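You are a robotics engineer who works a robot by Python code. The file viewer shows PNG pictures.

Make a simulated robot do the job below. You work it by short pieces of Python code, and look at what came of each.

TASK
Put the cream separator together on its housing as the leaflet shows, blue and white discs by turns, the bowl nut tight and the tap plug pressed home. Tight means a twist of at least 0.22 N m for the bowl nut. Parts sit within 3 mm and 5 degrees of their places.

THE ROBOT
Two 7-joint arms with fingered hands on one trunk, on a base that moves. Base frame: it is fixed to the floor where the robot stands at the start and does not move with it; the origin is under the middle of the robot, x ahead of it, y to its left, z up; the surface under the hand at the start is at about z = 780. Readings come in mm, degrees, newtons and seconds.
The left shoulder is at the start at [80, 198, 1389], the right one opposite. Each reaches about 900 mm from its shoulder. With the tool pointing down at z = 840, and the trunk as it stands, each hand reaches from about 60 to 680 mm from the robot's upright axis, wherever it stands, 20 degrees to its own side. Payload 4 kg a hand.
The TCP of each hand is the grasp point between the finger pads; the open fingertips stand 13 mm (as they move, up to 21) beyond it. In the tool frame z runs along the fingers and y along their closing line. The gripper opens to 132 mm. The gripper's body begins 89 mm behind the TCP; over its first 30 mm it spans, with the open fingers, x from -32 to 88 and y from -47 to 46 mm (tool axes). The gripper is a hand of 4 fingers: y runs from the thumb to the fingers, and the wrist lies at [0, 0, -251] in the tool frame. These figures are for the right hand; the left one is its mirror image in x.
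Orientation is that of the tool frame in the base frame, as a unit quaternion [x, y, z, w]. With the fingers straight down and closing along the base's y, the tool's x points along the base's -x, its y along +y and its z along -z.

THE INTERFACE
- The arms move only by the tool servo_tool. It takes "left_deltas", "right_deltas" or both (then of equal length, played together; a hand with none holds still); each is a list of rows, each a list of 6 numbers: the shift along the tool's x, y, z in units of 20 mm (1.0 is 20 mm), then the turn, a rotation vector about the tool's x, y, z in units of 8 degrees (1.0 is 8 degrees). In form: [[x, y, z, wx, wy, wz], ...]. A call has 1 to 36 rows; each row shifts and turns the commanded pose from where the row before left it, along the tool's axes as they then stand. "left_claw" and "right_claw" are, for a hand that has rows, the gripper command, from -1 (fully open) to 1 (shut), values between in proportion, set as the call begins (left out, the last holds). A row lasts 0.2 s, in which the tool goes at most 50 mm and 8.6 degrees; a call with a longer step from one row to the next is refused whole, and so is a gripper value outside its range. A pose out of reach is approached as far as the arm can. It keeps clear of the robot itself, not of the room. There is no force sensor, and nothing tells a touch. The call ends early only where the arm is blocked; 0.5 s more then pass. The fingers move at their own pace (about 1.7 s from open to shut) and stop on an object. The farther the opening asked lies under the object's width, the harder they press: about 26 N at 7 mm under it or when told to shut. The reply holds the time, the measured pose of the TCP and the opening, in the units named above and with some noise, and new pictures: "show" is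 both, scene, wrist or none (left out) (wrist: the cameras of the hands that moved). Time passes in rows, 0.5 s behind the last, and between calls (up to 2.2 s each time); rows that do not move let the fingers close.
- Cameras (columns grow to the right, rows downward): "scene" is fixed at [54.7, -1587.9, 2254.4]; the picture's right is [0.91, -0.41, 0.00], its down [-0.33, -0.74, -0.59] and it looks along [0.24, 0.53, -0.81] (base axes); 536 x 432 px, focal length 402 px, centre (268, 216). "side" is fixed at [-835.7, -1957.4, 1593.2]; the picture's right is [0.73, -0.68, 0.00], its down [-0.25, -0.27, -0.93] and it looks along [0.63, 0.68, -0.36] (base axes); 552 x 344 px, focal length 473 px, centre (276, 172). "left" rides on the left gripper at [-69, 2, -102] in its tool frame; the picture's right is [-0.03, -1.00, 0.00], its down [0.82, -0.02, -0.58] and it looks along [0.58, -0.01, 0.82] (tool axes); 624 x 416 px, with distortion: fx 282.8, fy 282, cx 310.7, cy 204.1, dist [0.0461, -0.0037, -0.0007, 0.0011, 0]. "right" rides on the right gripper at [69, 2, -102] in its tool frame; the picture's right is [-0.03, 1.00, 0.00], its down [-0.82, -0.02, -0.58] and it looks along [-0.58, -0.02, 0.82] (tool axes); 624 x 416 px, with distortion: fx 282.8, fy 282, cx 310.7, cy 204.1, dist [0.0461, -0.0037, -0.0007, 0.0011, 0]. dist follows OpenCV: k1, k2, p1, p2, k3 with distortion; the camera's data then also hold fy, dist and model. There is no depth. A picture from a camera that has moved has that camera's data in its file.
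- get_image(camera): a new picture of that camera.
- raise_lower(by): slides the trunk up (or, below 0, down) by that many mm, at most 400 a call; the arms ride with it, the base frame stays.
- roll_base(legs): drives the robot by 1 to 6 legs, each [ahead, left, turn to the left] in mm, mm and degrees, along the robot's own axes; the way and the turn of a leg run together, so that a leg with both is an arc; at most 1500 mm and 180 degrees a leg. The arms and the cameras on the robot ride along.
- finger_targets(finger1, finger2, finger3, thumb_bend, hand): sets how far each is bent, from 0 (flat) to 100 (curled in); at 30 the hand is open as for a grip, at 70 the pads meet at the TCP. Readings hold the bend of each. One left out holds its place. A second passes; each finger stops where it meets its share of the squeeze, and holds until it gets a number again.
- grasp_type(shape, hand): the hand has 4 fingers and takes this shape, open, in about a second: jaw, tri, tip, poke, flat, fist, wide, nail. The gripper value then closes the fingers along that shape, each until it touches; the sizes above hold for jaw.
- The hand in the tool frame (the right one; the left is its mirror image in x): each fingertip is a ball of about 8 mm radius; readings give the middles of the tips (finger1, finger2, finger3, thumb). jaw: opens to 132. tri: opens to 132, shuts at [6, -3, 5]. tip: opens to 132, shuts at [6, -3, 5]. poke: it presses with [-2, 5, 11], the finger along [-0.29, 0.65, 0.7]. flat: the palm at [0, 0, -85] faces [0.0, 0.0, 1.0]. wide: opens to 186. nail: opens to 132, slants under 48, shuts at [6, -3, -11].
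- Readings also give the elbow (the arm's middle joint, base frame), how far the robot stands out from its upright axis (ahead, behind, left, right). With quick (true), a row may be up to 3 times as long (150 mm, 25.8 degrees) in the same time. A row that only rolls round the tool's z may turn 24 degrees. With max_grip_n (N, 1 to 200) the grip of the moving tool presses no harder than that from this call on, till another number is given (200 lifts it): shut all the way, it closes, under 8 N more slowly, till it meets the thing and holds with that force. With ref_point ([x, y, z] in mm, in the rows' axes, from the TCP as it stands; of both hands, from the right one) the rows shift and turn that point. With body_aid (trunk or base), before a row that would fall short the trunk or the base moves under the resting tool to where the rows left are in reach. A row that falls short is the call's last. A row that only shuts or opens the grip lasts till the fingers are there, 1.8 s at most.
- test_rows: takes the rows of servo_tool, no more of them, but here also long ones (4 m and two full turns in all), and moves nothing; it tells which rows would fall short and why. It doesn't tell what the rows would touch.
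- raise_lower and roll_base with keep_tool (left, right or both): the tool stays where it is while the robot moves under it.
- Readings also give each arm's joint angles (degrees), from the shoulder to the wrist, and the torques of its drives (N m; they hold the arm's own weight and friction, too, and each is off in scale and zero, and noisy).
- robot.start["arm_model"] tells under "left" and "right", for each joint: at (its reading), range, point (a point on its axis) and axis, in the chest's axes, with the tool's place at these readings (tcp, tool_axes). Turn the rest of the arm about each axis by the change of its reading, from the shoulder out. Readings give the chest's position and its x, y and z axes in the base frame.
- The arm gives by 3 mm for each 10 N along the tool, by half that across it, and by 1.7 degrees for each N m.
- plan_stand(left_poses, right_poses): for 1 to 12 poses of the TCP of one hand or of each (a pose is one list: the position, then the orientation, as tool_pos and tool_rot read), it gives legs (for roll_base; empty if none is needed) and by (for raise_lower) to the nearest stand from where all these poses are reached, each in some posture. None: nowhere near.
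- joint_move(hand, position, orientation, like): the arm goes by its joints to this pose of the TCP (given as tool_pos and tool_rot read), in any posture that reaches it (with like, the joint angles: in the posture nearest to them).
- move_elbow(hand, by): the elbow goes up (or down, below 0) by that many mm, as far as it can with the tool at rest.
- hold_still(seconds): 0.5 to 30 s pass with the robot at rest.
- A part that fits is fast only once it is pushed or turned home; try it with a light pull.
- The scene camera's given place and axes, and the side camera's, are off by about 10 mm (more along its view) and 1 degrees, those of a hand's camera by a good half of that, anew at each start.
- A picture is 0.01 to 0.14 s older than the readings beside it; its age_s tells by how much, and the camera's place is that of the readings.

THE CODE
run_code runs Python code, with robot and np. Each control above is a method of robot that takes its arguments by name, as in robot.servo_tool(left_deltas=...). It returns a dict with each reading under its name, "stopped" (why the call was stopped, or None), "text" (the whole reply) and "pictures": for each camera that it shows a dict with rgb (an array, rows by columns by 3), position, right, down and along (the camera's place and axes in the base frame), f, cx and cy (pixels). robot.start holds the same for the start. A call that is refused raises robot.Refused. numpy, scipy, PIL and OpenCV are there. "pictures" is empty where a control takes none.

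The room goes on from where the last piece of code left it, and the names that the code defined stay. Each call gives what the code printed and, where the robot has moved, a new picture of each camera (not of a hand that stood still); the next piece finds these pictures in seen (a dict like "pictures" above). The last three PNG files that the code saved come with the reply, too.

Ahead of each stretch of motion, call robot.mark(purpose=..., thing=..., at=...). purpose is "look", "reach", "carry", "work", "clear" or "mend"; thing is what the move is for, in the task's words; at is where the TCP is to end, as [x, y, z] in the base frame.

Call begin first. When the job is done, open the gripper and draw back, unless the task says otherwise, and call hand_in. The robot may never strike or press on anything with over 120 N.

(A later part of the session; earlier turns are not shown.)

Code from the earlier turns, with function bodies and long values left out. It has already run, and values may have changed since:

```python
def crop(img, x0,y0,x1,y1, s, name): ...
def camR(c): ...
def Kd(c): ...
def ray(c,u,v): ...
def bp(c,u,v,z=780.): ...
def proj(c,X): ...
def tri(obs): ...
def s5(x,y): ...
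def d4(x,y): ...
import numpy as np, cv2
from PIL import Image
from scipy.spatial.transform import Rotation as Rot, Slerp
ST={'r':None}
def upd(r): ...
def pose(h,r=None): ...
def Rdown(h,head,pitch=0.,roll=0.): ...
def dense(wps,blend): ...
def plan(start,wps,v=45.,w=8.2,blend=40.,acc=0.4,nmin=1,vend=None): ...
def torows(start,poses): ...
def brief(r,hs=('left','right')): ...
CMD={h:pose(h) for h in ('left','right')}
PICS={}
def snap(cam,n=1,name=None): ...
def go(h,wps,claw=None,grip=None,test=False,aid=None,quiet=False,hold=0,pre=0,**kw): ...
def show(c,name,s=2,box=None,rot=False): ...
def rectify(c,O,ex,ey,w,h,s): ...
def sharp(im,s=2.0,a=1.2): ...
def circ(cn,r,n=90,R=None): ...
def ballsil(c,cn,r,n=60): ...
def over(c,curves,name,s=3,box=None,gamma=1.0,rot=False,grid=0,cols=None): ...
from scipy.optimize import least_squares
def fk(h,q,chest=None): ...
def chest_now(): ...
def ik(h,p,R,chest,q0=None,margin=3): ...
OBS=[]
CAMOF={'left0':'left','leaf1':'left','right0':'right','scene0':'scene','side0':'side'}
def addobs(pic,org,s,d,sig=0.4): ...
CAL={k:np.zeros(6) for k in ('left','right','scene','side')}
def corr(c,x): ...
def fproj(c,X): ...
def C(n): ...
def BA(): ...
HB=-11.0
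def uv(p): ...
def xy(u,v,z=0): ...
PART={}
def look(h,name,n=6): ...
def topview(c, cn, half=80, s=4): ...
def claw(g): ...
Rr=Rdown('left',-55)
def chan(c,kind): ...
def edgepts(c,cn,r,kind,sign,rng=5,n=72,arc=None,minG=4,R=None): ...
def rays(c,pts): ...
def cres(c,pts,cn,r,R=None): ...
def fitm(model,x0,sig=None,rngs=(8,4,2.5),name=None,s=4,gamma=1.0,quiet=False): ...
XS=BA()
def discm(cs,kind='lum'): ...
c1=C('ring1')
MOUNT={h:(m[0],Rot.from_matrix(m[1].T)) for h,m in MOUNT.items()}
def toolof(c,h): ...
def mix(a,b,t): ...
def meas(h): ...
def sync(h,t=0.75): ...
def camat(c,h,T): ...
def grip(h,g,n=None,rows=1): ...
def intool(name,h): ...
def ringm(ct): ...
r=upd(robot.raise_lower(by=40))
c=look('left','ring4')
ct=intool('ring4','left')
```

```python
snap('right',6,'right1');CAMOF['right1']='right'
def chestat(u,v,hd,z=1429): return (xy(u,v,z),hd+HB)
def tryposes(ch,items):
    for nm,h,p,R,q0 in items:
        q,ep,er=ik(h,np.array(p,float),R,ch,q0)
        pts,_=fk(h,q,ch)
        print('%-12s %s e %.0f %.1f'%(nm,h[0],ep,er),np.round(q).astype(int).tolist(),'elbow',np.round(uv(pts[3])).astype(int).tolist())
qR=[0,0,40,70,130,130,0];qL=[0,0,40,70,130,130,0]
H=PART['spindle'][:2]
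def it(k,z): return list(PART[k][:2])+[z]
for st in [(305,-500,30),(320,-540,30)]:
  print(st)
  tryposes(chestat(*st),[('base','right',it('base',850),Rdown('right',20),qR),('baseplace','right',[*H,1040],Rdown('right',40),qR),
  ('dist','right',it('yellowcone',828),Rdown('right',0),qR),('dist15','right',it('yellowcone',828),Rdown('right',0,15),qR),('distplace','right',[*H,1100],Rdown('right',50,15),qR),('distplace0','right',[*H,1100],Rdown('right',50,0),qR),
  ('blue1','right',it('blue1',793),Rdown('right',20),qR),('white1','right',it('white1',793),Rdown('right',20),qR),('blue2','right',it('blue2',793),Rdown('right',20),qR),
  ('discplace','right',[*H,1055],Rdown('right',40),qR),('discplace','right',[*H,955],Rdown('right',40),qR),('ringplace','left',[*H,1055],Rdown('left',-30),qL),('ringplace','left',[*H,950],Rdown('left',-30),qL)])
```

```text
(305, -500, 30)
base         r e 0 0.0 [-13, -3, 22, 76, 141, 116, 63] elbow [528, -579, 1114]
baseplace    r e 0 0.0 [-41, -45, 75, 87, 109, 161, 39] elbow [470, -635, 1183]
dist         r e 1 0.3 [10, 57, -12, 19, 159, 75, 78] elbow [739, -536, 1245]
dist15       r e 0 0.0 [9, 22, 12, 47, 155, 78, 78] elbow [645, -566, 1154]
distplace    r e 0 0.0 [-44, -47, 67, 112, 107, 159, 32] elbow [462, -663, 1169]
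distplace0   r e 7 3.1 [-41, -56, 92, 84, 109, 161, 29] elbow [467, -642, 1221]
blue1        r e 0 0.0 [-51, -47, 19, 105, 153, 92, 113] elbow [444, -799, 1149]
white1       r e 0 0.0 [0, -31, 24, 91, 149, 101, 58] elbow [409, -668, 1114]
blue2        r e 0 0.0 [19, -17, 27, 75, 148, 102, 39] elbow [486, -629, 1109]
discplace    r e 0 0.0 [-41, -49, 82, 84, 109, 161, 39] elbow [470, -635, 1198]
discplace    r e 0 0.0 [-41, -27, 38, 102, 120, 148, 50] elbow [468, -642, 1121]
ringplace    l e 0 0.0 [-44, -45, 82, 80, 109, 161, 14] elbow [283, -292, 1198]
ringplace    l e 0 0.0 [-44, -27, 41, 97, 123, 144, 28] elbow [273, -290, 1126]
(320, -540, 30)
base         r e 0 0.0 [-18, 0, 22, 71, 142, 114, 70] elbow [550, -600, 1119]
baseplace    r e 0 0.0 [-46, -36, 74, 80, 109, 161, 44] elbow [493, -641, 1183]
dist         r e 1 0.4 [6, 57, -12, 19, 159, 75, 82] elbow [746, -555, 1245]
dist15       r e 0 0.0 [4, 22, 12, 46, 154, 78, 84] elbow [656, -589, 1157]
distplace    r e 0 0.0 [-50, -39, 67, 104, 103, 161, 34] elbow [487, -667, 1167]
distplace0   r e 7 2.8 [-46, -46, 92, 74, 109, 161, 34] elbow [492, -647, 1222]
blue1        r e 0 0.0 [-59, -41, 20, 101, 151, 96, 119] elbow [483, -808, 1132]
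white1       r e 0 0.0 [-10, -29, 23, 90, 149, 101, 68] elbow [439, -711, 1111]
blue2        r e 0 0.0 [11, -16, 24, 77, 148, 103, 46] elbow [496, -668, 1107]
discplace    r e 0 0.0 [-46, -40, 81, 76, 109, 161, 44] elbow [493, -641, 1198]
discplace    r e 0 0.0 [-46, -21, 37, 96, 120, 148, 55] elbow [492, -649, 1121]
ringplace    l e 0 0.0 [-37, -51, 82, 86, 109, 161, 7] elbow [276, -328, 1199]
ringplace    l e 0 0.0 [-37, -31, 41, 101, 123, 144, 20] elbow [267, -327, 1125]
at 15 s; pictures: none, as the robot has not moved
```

```python
def drive(u,v,hd,keep=None):
    x,y,h=ST['r']['robot x, y, heading'];t=xy(u,v)[:2];th=np.radians(hd+HB-h)
    d=Rot.from_euler('z',-(np.radians(h)+th/2)).apply([t[0]-x,t[1]-y,0])/np.sinc(th/2/np.pi)
    leg=[float(d[0]),float(d[1]),float(np.degrees(th))];print('leg',leg)
    a={'legs':[leg]}
    if keep: a['keep_tool']=keep
    r=upd(robot.roll_base(**a));brief(r)
    print('wanted',t,hd+HB)
    for hh in CMD: sync(hh,1.0)
    return r
for h in CMD: sync(h,1.0)
p=CMD['left'][0]
go('left',[(p+[-10,-15,70],Rr),([410,250,1030],Rr)],blend=50)
robot.mark(purpose='reach',thing='bowl base',at=[669,-508,850])
drive(315,-520,30)
c=look('right','A_r1');look('left','A_l1')
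show(c,'a.png',2)
```

```text
rows 10 err [-0.9  0.2  0.4] [-0.15 -0.05 -0.44]
t 17.8 stopped None base [2.7, 0.6, 0.0]
 left pos [ 409.1  250.2 1030.4] z-axis [0.001, -0.003, -1.0] gap 79.3 bend [46.0, 47.0, 46.0, 46.0] J [9.5, -28.6, 64.0, 83.1, 105.2, 164.9, -49.9]
   tq [-0.16, 4.67, 9.95, 6.32, 0.32, 0.04, 0.01]
leg [110.68837398287573, -600.2776725784589, 19.0]
t 22.1 stopped None base [211.5, -578.9, 18.5]
 left pos [ 516.1 -213.9 1031.7] z-axis [0.004, -0.001, -1.0] gap 78.5 bend [46.0, 47.0, 47.0, 46.0] J [9.5, -28.6, 63.9, 83.1, 105.1, 164.9, -49.9]
   tq [-0.7, 4.84, 10.29, 6.03, 0.21, 0.08, 0.04]
 right pos [ 626.9 -692.8 1026.5] z-axis [-0.002, 0.001, -1.0] gap 131.9 bend [30.0, 30.0, 30.0, 30.0] J [8.6, -42.4, 68.9, 89.9, 110.9, 158.4, -1.5]
   tq [2.33, 4.9, 9.19, 6.69, 0.02, -0.06, -0.1]
wanted [ 209.99 -570.55] 19.0
at 22 s; pictures: scene, right, left, side, a.png
```

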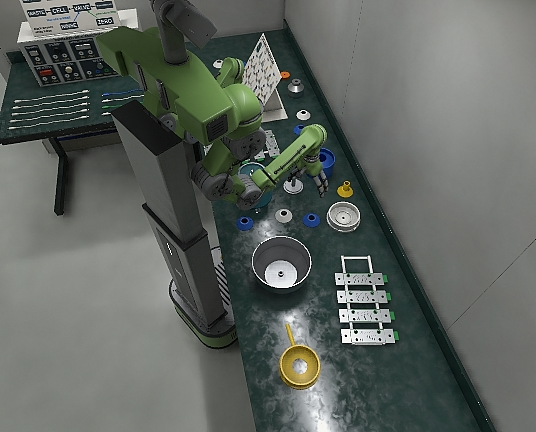

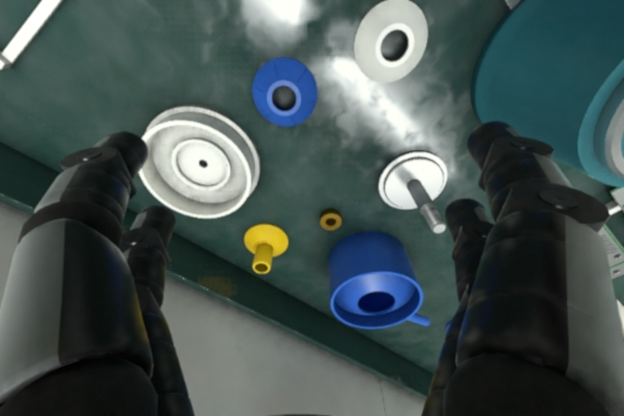

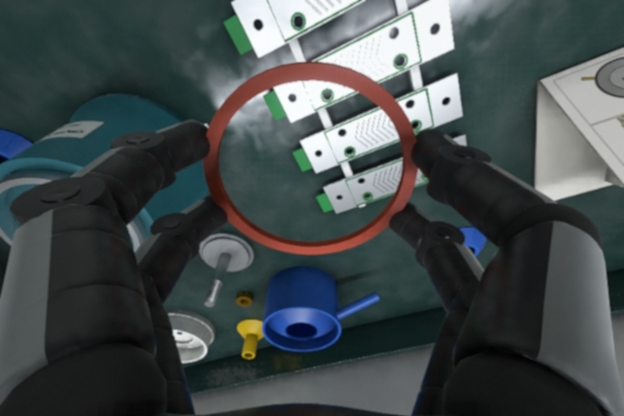

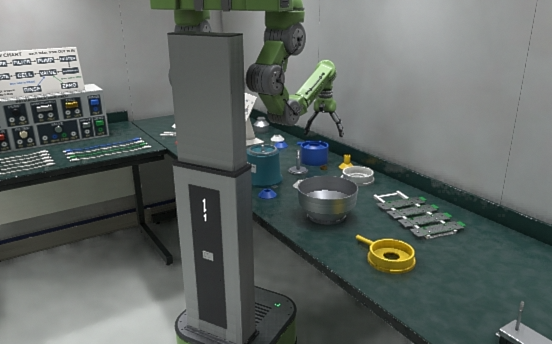

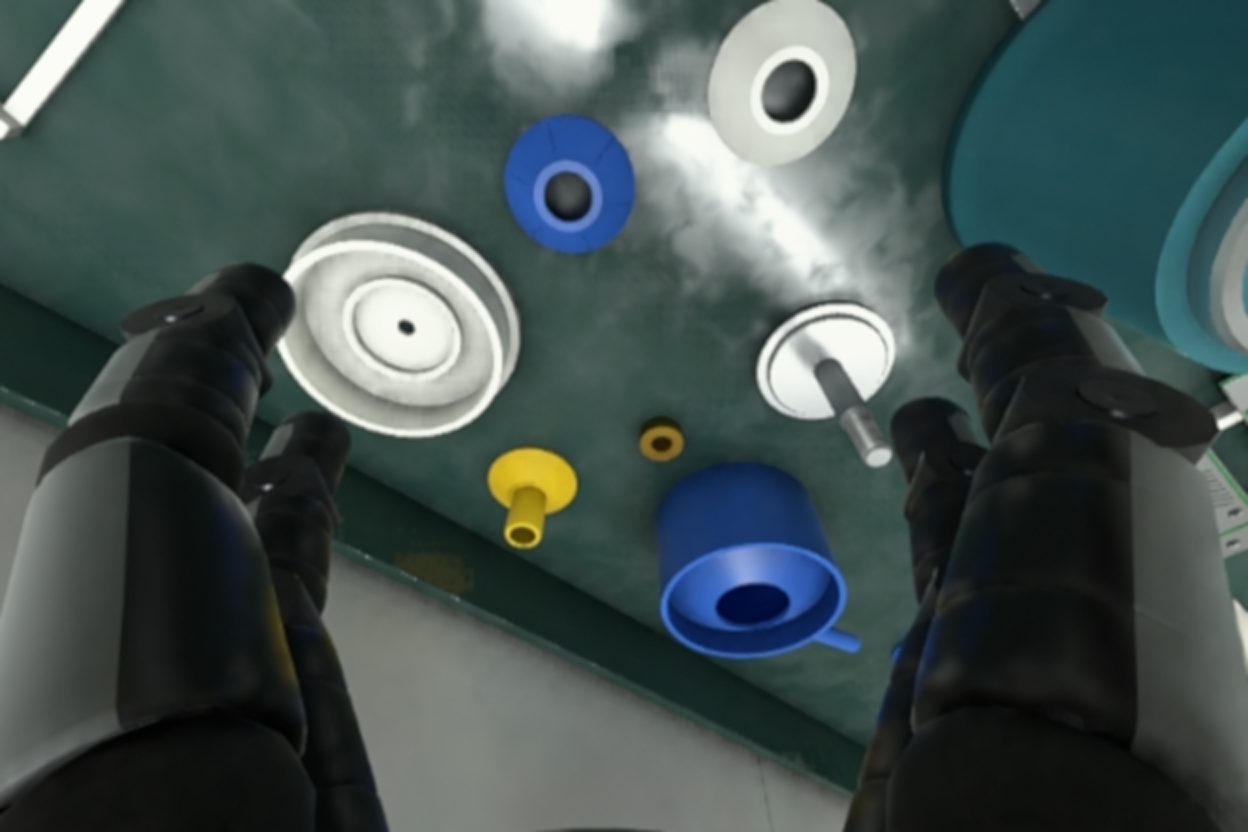

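```python
cl=C('A_l1');cr=C('A_r1')
over(cl,[np.array([v for k,v in XS.items()])],'a.png',4,(160,0,560,380),grid=20)
over(cr,[np.array([v for k,v in XS.items()])],'b.png',6,(230,130,470,340),grid=10)
a=PICS['ring4']['rgb'][50:270,180:440];b=PICS['A_l1']['rgb'][50:270,180:440]
d=np.stack([chan({'rgb':a},'red'),chan({'rgb':b},'red'),chan({'rgb':b},'red')],2)
show(np.clip(d*3,0,255),'c.png',3)
```

```text
at 22 s; pictures: a.png, b.png, c.png
```

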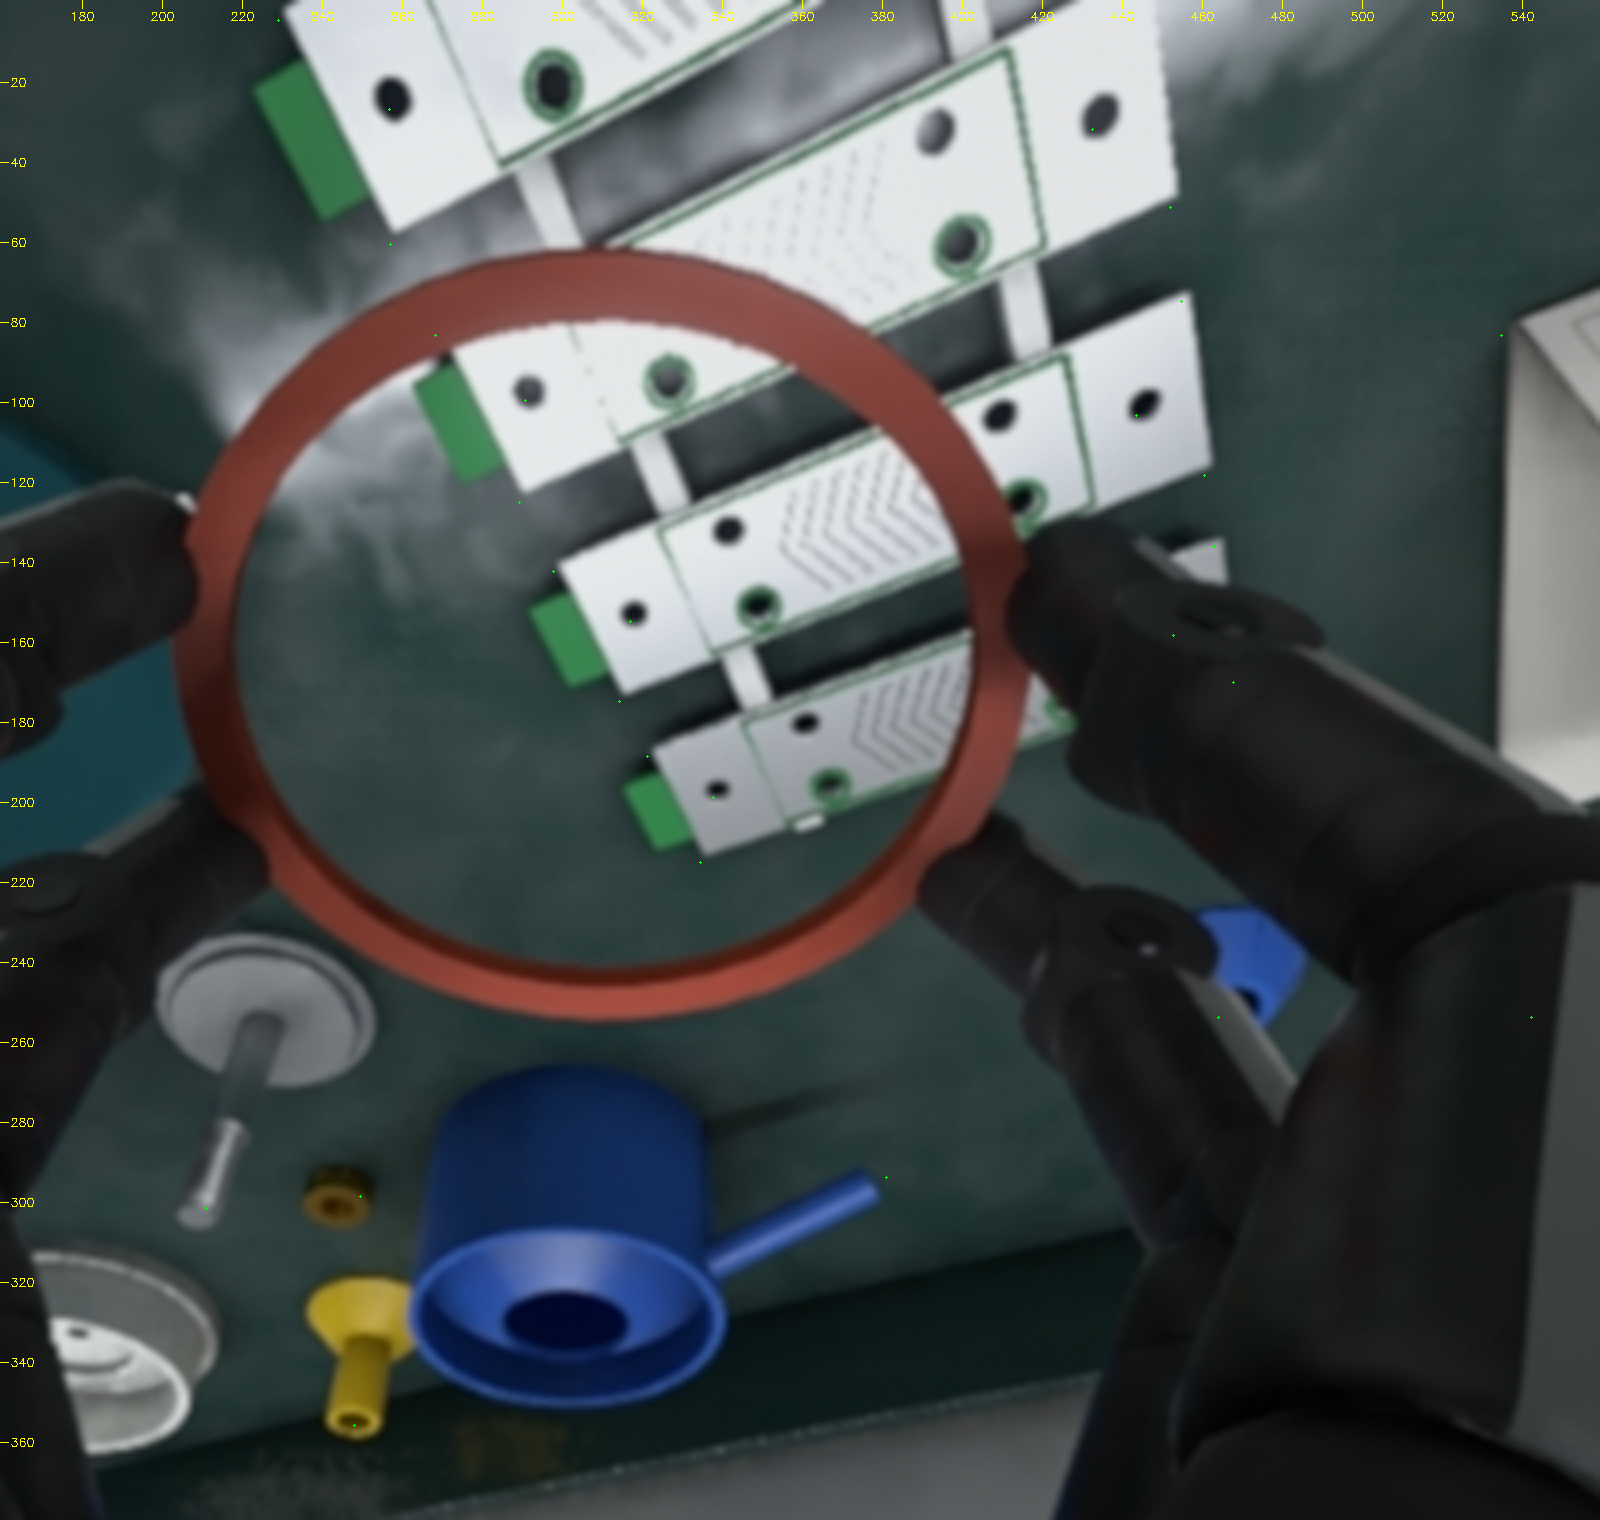

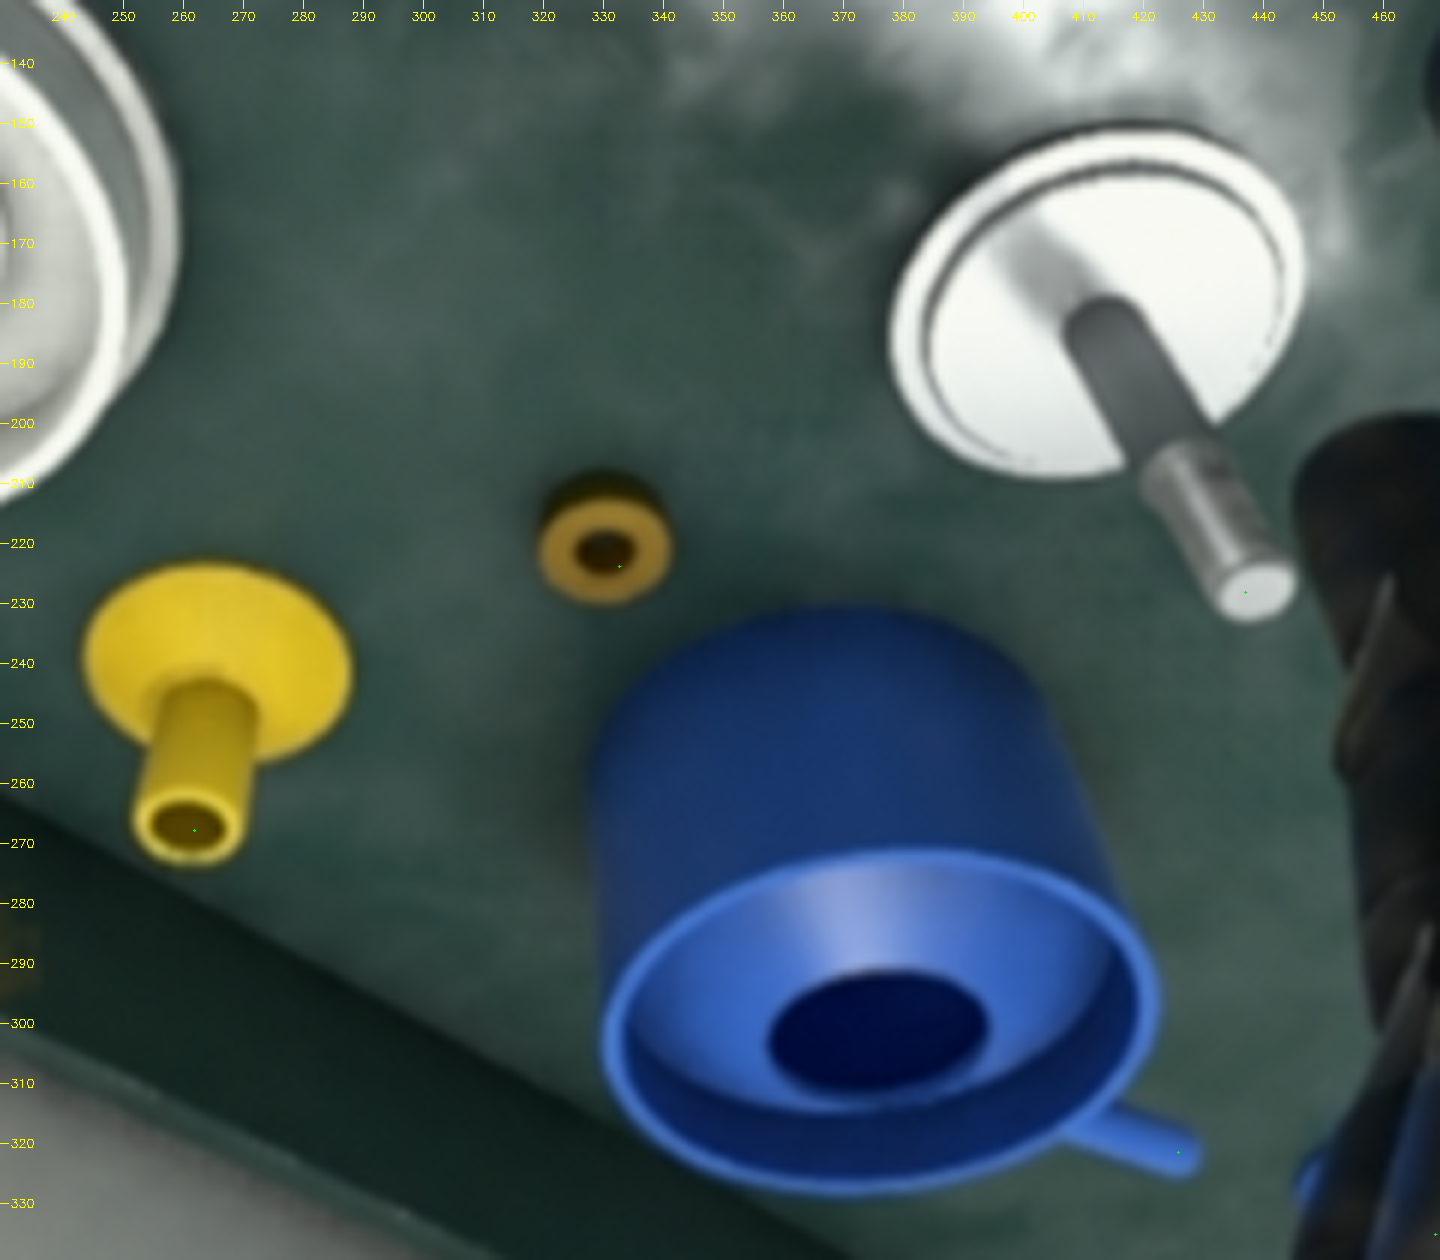

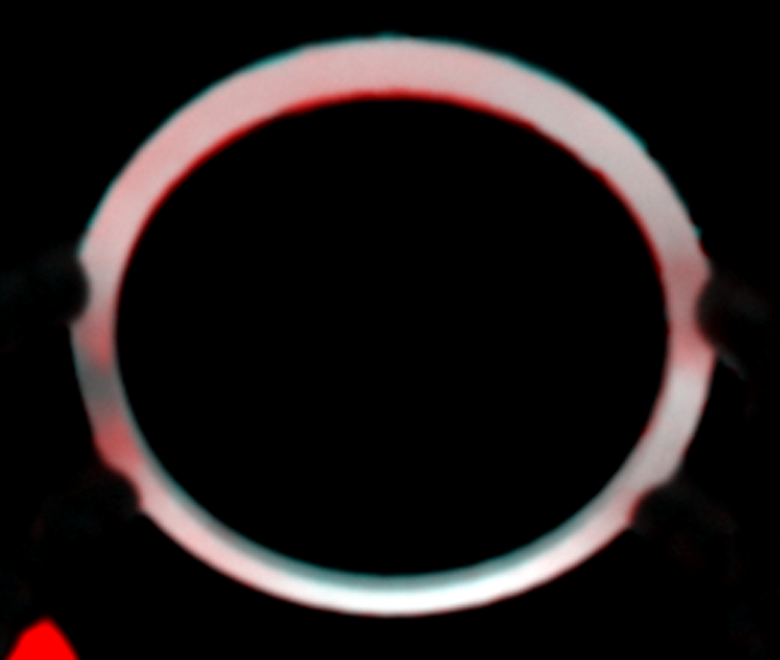

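```python
addobs('A_l1',(160,0),4,{'P1Rh':(393,99),'P1Rf':(395,235),'P2Rh':(529,391),'P2Rf':(526,494),'P2Lh':(1100,116),'P2Lf':(1180,195),'P3Rh':(634,613),'P3Rn':(557,563),'P3Rf':(624,696),'P3Lh':(1145,405),'P3Ln':(1191,290),'P3Lf':(1214,464),'P4Rh':(718,789),'P4Rn':(651,749),'P4Rf':(705,857),'P4Ln':(1224,538),'leafBR':(1512,319),'basetop':(197,1217),'nut2':(337,1206),'yellowtop':(353,1421),'bctop':(568,1318)})
addobs('A_r1',(230,130),6,{'basetop':(1257,591),'nut2':(605,551),'yellowtop':(189,826),'bctop':(880,1022)})
addobs('A_r1',(0,0),2,{'white1':(789,91),'blue2':(568,195)})
addobs('scene0',(190,20),5,{'white1':(469,966),'blue2':(606,988),'bctop':(653,693)},0.6)
STANDOF={'A_l1':'A','A_r1':'A'}
def shiftcam(c,s):
    Rz=Rot.from_euler('z',s[2],degrees=True);o=np.array([480,-460,0.]);d=dict(c)
    d['position']=o+Rz.apply(c['position']-o)+[s[0],s[1],0]
    for k in('right','down','along'): d[k]=Rz.apply(c[k])
    return d
def BA(sig_stand=(3,3,.3)):
    pics=sorted({o[0] for o in OBS});cams=list(CAL);sts=sorted({STANDOF[p] for p in pics if p in STANDOF})
    names=sorted({o[1] for o in OBS});pl=[n for n in names if n[0]=='P' and n[1].isdigit()]
    free=[n for n in names if n not in pl and sum(o[1]==n for o in OBS)>1]
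    X0=[tri([(C(o[0]),o[2],o[3]) for o in OBS if o[1]==n])[0] for n in free]
    x0=np.concatenate([np.concatenate([CAL[k] for k in cams]),np.zeros(6*len(pics)+3*len(sts)),[390.7,-140.4,793.2,-10.6,77,190.7,52.4,160],np.ravel(X0)])
    def unpack(x):
        cal={k:x[6*i:6*i+6] for i,k in enumerate(cams)};o=24
        dp={k:x[o+6*i:o+6*i+6] for i,k in enumerate(pics)};o+=6*len(pics)
        so={k:x[o+3*i:o+3*i+3] for i,k in enumerate(sts)};o+=3*len(sts)
        g=x[o:o+8];o+=8
        Xs={n:x[o+3*i:o+3*i+3] for i,n in enumerate(free)}
        a=np.radians(g[3]);eu=np.array([np.cos(a),np.sin(a),0]);ev=np.array([-np.sin(a),np.cos(a),0])
        for n in pl:
            sg=1 if n[2]=='L' else -1
            Xs[n]=g[:3]+eu*(int(n[1])*g[4]+{'n':-.5,'f':.5,'h':0}[n[3]]*g[6])+ev*sg*(g[7] if n[3]=='h' else g[5])/2
        return cal,dp,so,g,Xs
    def f(x,rep=False):
        cal,dp,so,g,Xs=unpack(x);res=[]
        for pc in pics:
            oo=[o for o in OBS if o[0]==pc and o[1] in Xs]
            c=corr(corr(PICS[pc],dp[pc]),cal[CAMOF[pc]])
            if pc in STANDOF: c=shiftcam(c,so[STANDOF[pc]])
            e=fproj(c,np.array([Xs[o[1]] for o in oo]))-np.array([o[2:4] for o in oo])
            if rep: print(pc,'rms',np.sqrt((e**2).mean()).round(2),[(o[1],ee.round(1).tolist()) for o,ee in zip(oo,e) if np.abs(ee).max()>0.9])
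            res.append((e/np.array([o[4] for o in oo])[:,None]).ravel())
            res.append(dp[pc]/np.array([.6,.6,.6,.1,.1,.1]))
        for k in cams: res.append(cal[k]/(np.array([3,3,4,.4,.4,.4]) if k in('left','right') else np.array([8,8,15,.8,.8,.8])))
        for k in sts: res.append(so[k]/np.array(sig_stand))
        for k in ('whitemid','white1','blue2','blue1','bluefar','whitefar'):
            if k in Xs: res.append([(Xs[k][2]-799.3)/1.])
        return np.concatenate(res)
    s=least_squares(f,x0,loss='soft_l1',f_scale=2.)
    cal,dp,so,g,Xs=unpack(s.x);f(s.x,True)
    sd=np.sqrt(np.diag(np.linalg.inv(s.jac.T@s.jac)))
    for i,k in enumerate(cams): print(k,np.round(cal[k],2).tolist(),'+-',np.round(sd[6*i:6*i+6],2).tolist());CAL[k]=cal[k].copy()
    print(g,so)
    return Xs
XS=BA()
for k in ('basetop','nut2','yellowtop','bctop','white1','blue2','spindle'): print(k,XS[k])
cl=C('A_l1');cr=C('A_r1')
print(tri([(cl,160+197/4-.5,1217/4-.5),(cr,230+1257/6-.5,130+591/6-.5)]))
x=fitm(lambda x:[(cr,[x[0],x[1],x[2]],x[3],'lum',1,[(-120,120)]),(cl,[x[0],x[1],x[2]],x[3],'lum',1,[(-120,120)])],[672,-499,784,47],name='a.png',s=6)
```

```text
A_l1 rms 0.25 []
A_r1 rms 0.13 []
leaf1 rms 0.32 [('P4Ln', [-0.5, 1.2])]
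leaf2 rms 0.18 []
left0 rms 0.41 [('P0Ln', [-0.9, 0.3]), ('whitemid', [-0.0, 1.1])]
right0 rms 0.28 [('P4Rn', [-0.4, 1.0])]
ring1 rms 0.12 []
scene0 rms 0.35 [('leafT', [-0.0, -1.6]), ('P0Rn', [1.2, -0.5])]
side0 rms 0.25 []
left [0.71, 2.72, 0.94, -0.33, 0.14, -0.7] +- [0.71, 0.95, 0.85, 0.12, 0.12, 0.11]
right [0.04, 4.48, 0.29, 0.14, -0.07, 0.02] +- [1.49, 1.49, 1.48, 0.13, 0.15, 0.15]
scene [1.26, 1.89, 9.67, 0.05, -0.18, -0.12] +- [6.64, 6.2, 8.9, 0.2, 0.22, 0.23]
side [0.3, -4.54, -7.08, -0.19, 0.18, 0.47] +- [6.7, 6.72, 9.44, 0.19, 0.18, 0.26]
[ 390.69 -139.25  793.71  -10.72   76.83  190.48   52.29  159.73] {'A': array([ 0.27, -0.71, -0.14])}
basetop [ 672.24 -499.89  885.39]
nut2 [ 786.32 -562.71  790.03]
yellowtop [ 882.63 -626.9   836.73]
bctop [ 834.71 -454.25  860.3 ]
white1 [ 556.55 -636.24  799.35]
blue2 [ 657.55 -709.49  799.39]
spindle [ 482.17 -464.22  946.4 ]
(array([ 672.14, -498.41,  884.97]), [array([-0.1, -0.1]), array([-0.1,  0.1])])
fit [672.36, -498.97, 784.57, 46.59] n [48, 48] med [0.11, 0.04]
at 22 s; pictures: a.png
```

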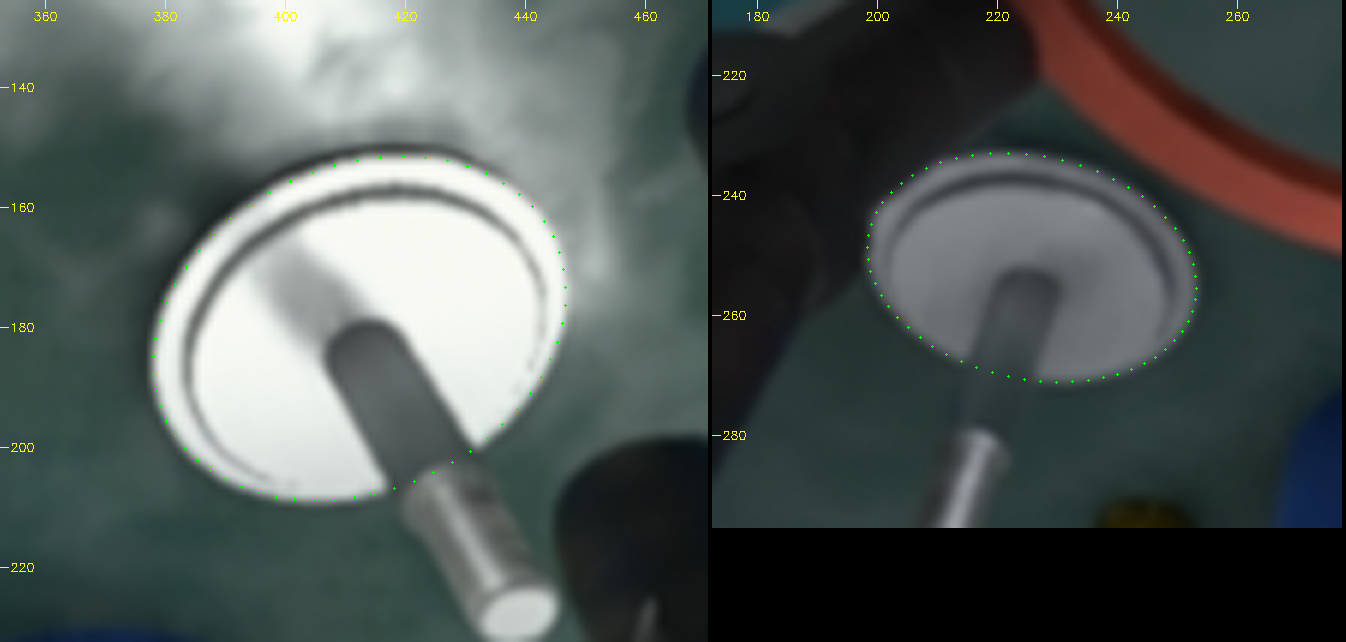

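```python
r=upd(robot.grasp_type(shape='tri',hand='right'));print(r['right_fingertips'],r['right_bend'],r['right_finger_gap'],r['left_finger_gap'])
def go2(wl,wr,cl=None,cr=None,grip=None,**kw):
    pl=plan(CMD['left'],wl,**kw) if wl else [CMD['left']];pr=plan(CMD['right'],wr,**kw) if wr else [CMD['right']]
    n=max(len(pl),len(pr));pl+=[pl[-1]]*(n-len(pl));pr+=[pr[-1]]*(n-len(pr))
    k=int(np.ceil(n/36));m=int(np.ceil(n/k))
    for i in range(0,n,m):
        a={'left_deltas':torows(CMD['left'],pl[i:i+m]),'right_deltas':torows(CMD['right'],pr[i:i+m])}
        if cl is not None: a['left_claw']=cl
        if cr is not None: a['right_claw']=cr
        if grip: a['max_grip_n']=grip
        r=upd(robot.servo_tool(**a));CMD['left']=pl[i:i+m][-1];CMD['right']=pr[i:i+m][-1]
        if r['stopped']:
            print('STOPPED',r['text']);CMD['left']=pose('left');CMD['right']=pose('right');break
    print('rows',n,[(pose(h)[0]-CMD[h][0]) for h in('left','right')]);brief(r);return r
sync('right',.5)
Rb=Rdown('right',33)
go2(None,[([668,-505,975],Rb),([667,-496,925],Rb)],cr=claw(70),grip=5,blend=60)
print(ST['r']['right_fingertips'])
c=look('right','base1');look('left','A_l2')
show(c,'a.png',2)
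```

```text
[[17.8, 74.1, 4.9], [-17.6, 74.4, 5.3], [-17.8, -75.0, 5.4], [17.9, -74.0, 5.1]] [30.0, 30.0, 30.0, 30.0] 131.9 78.5
rows 8 [array([-1.42,  2.9 , -1.06]), array([-2.2, -1.5,  2.5])]
t 25.9 stopped None base [211.5, -578.9, 18.5]
 left pos [ 515.3 -209.9 1030.2] z-axis [0.005, -0.004, -1.0] gap 79.5 bend [46.0, 47.0, 46.0, 46.0] J [9.5, -28.8, 64.1, 83.2, 105.1, 164.9, -50.0]
   tq [-0.53, 5.23, 9.84, 6.12, 0.22, 0.07, 0.04]
 right pos [ 664.8 -497.5  927.5] z-axis [-0.004, -0.001, -1.0] gap 69.8 bend [49.0, 49.0, 49.0, 49.0] J [-19.0, -7.7, 39.2, 72.1, 132.8, 130.5, 47.5]
   tq [-0.65, 9.86, 9.36, 7.2, -0.05, -0.1, 0.03]
[[16.9, 41.6, 4.4], [-17.8, 41.7, 4.5], [-17.5, -42.0, 4.9], [18.0, -43.5, 5.0]]
at 26 s; pictures: scene, right, side, a.png
```

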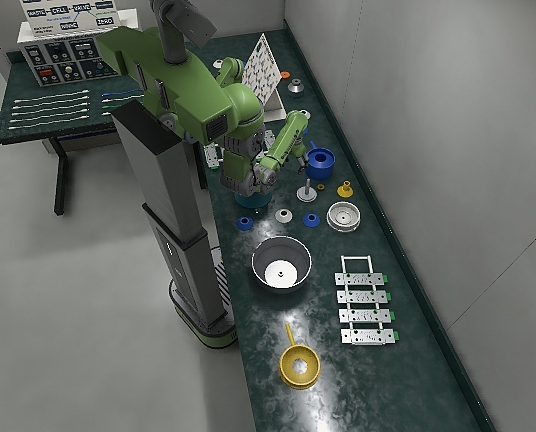

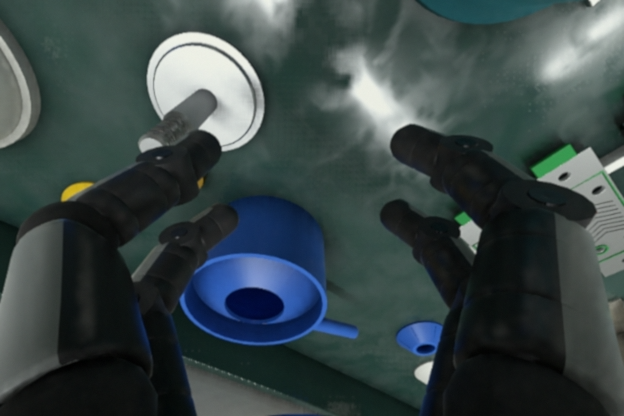

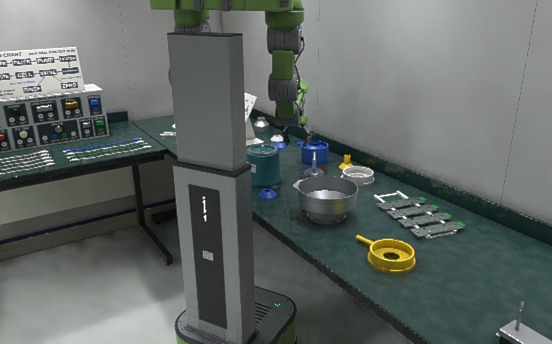

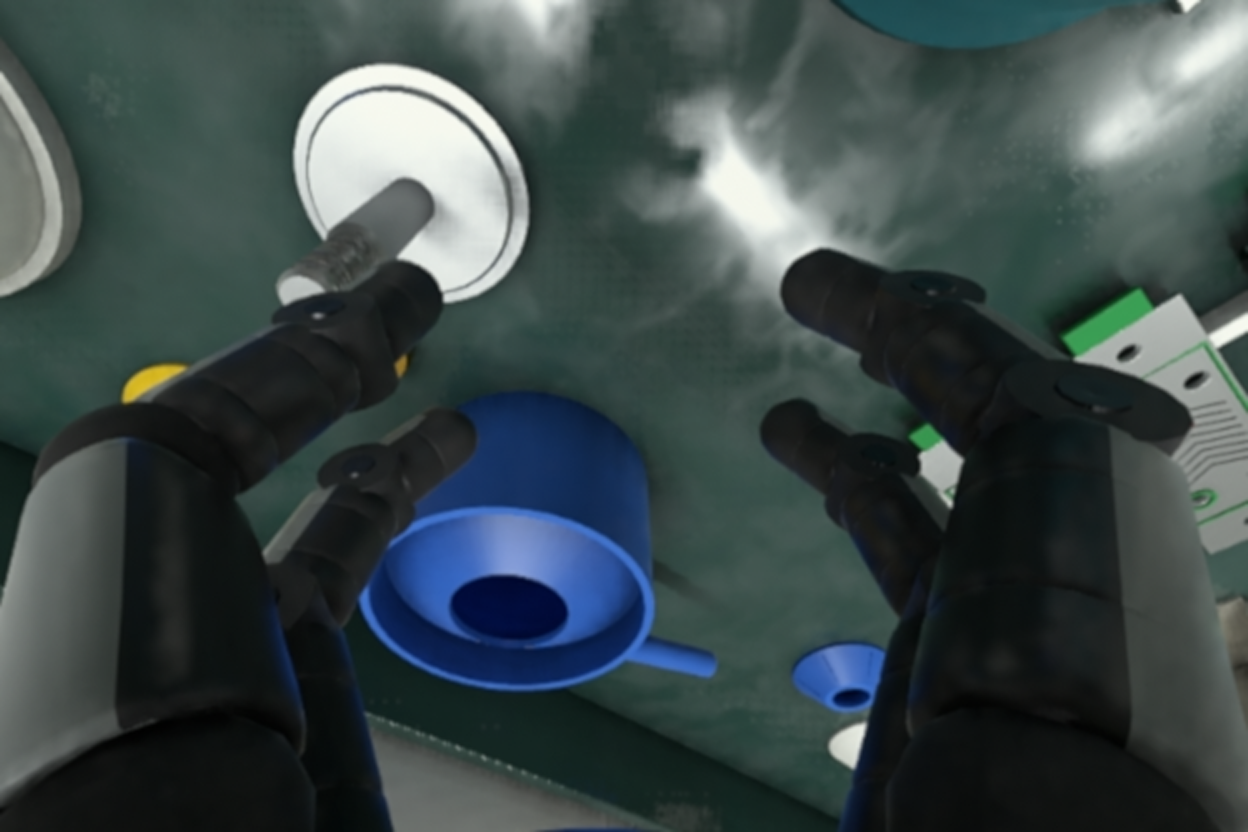

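```python
c=C('base1')
print(bp(c,206,83,784.6), bp(c,149,146,885))
p0=bp(c,206,83,784.6)
x=fitm(lambda x:[(c,[x[0],x[1],x[2]],46.6,'lum',1,[(-130,110)])],[p0[0],p0[1],784.6],name='a.png',s=4)
sc=look('scene','scene2');sd=look('side','side2')
Image.fromarray(np.hstack([over(C('scene0'),[],None,4,(200,90,380,300)),over(sc,[circ(x,46.6)],None,4,(200,90,380,300))])).save('b.png')
print(meas('right')[0],meas('left')[0],ST['r']['right_shape'])
show(C('A_l2'),'c.png',2)
```

```text
[ 697.55 -574.8   784.6 ] [ 708.38 -571.78  885.  ]
fit [724.99, -569.18, 732.25] n [27] med [0.62]
[ 664.47 -497.03  926.63] [ 515.88 -210.47 1030.77] tri
at 26 s; pictures: a.png, b.png, c.png
```

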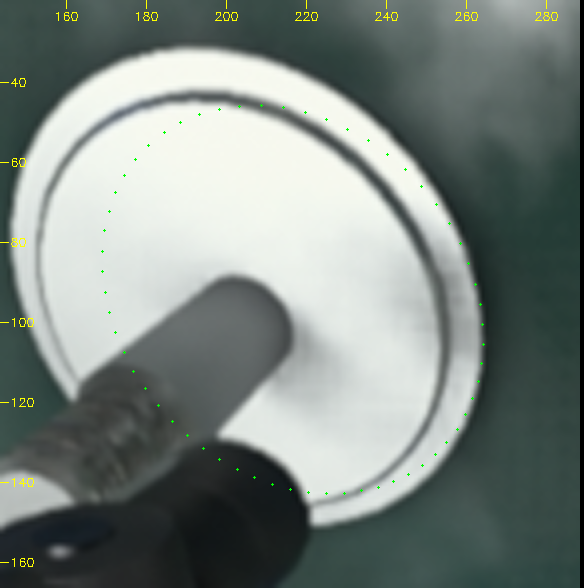

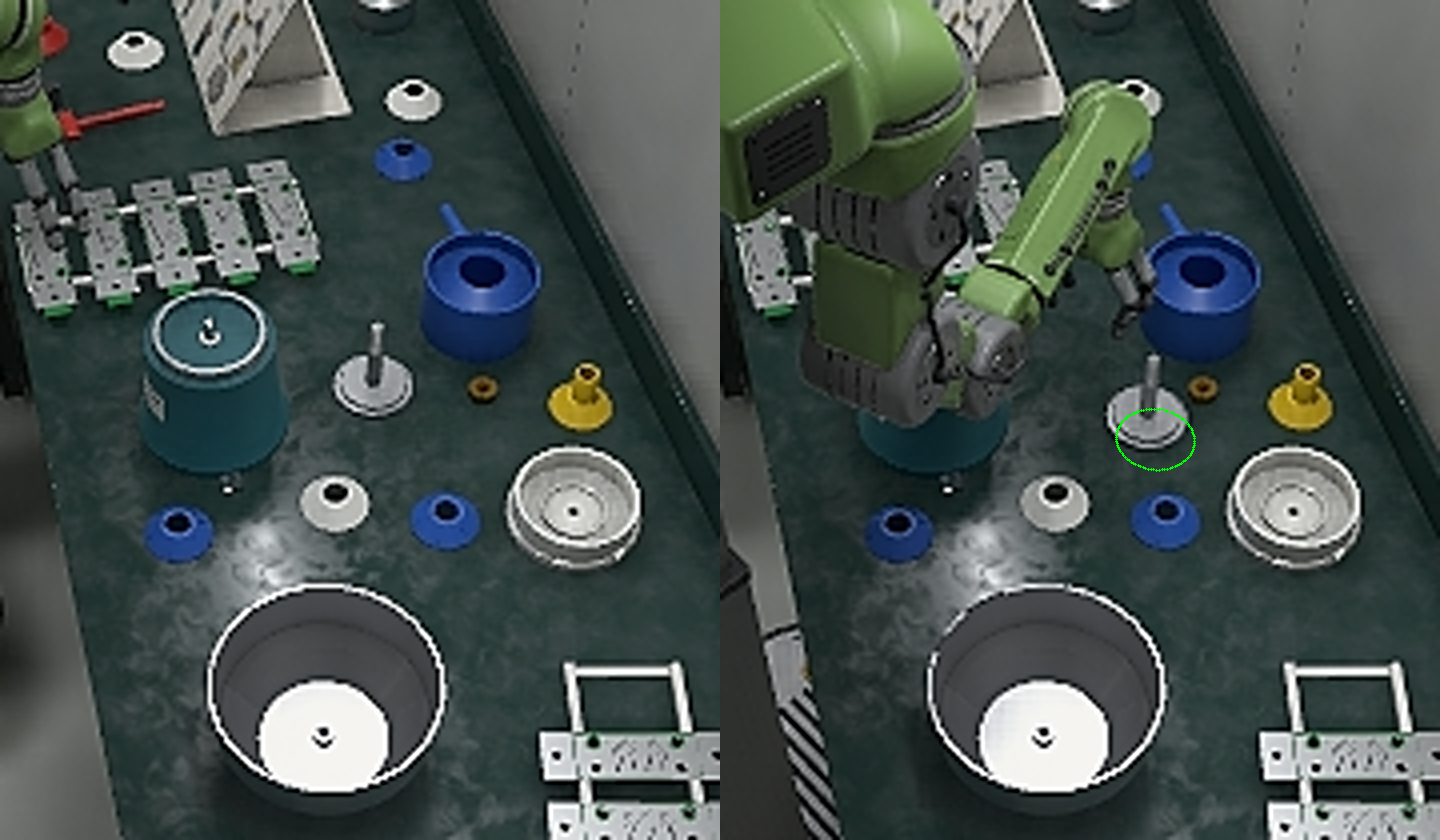

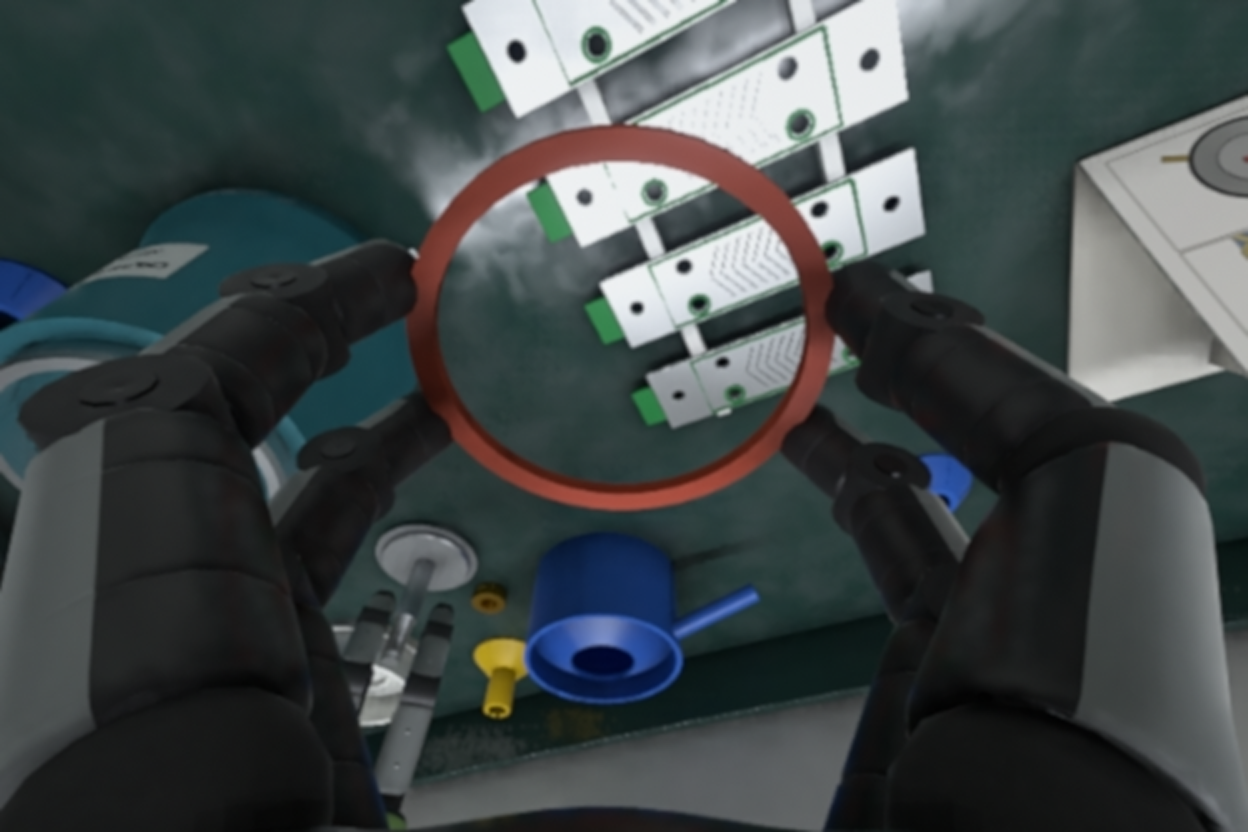

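```python
c=C('base1');cl=C('A_l2')
x=fitm(lambda x:[(c,[x[0],x[1],x[2]],46.6,'lum',1,[(-130,110)]),(cl,[x[0],x[1],x[2]],46.6,'lum',1,[(-120,120)])],[703,-573,784.6],sig=[10,10,2],rngs=(6,3,2),name='a.png',s=5)
x=fitm(lambda x:[(c,[x[0],x[1],x[2]],46.6,'lum',1,[(-130,110)])],x,sig=[10,10,2],rngs=(3,2))
print(bp(c,149,147,885))
over(c,[circ(x,46.6),circ(x+[0,0,4],40),circ(x+[0,0,4],8,30),circ([x[0],x[1],850],8,30),circ([x[0],x[1],885],7,30)],'b.png',7,(125,20,275,165),grid=10)
BASE=x.copy()
```

```text
fit [709.04, -569.76, 783.13] n [47, 48] med [0.2, 0.23]
fit [708.45, -569.82, 785.24] n [47] med [0.05]
[ 708.97 -571.64  885.  ]
at 26 s; pictures: a.png, b.png
```

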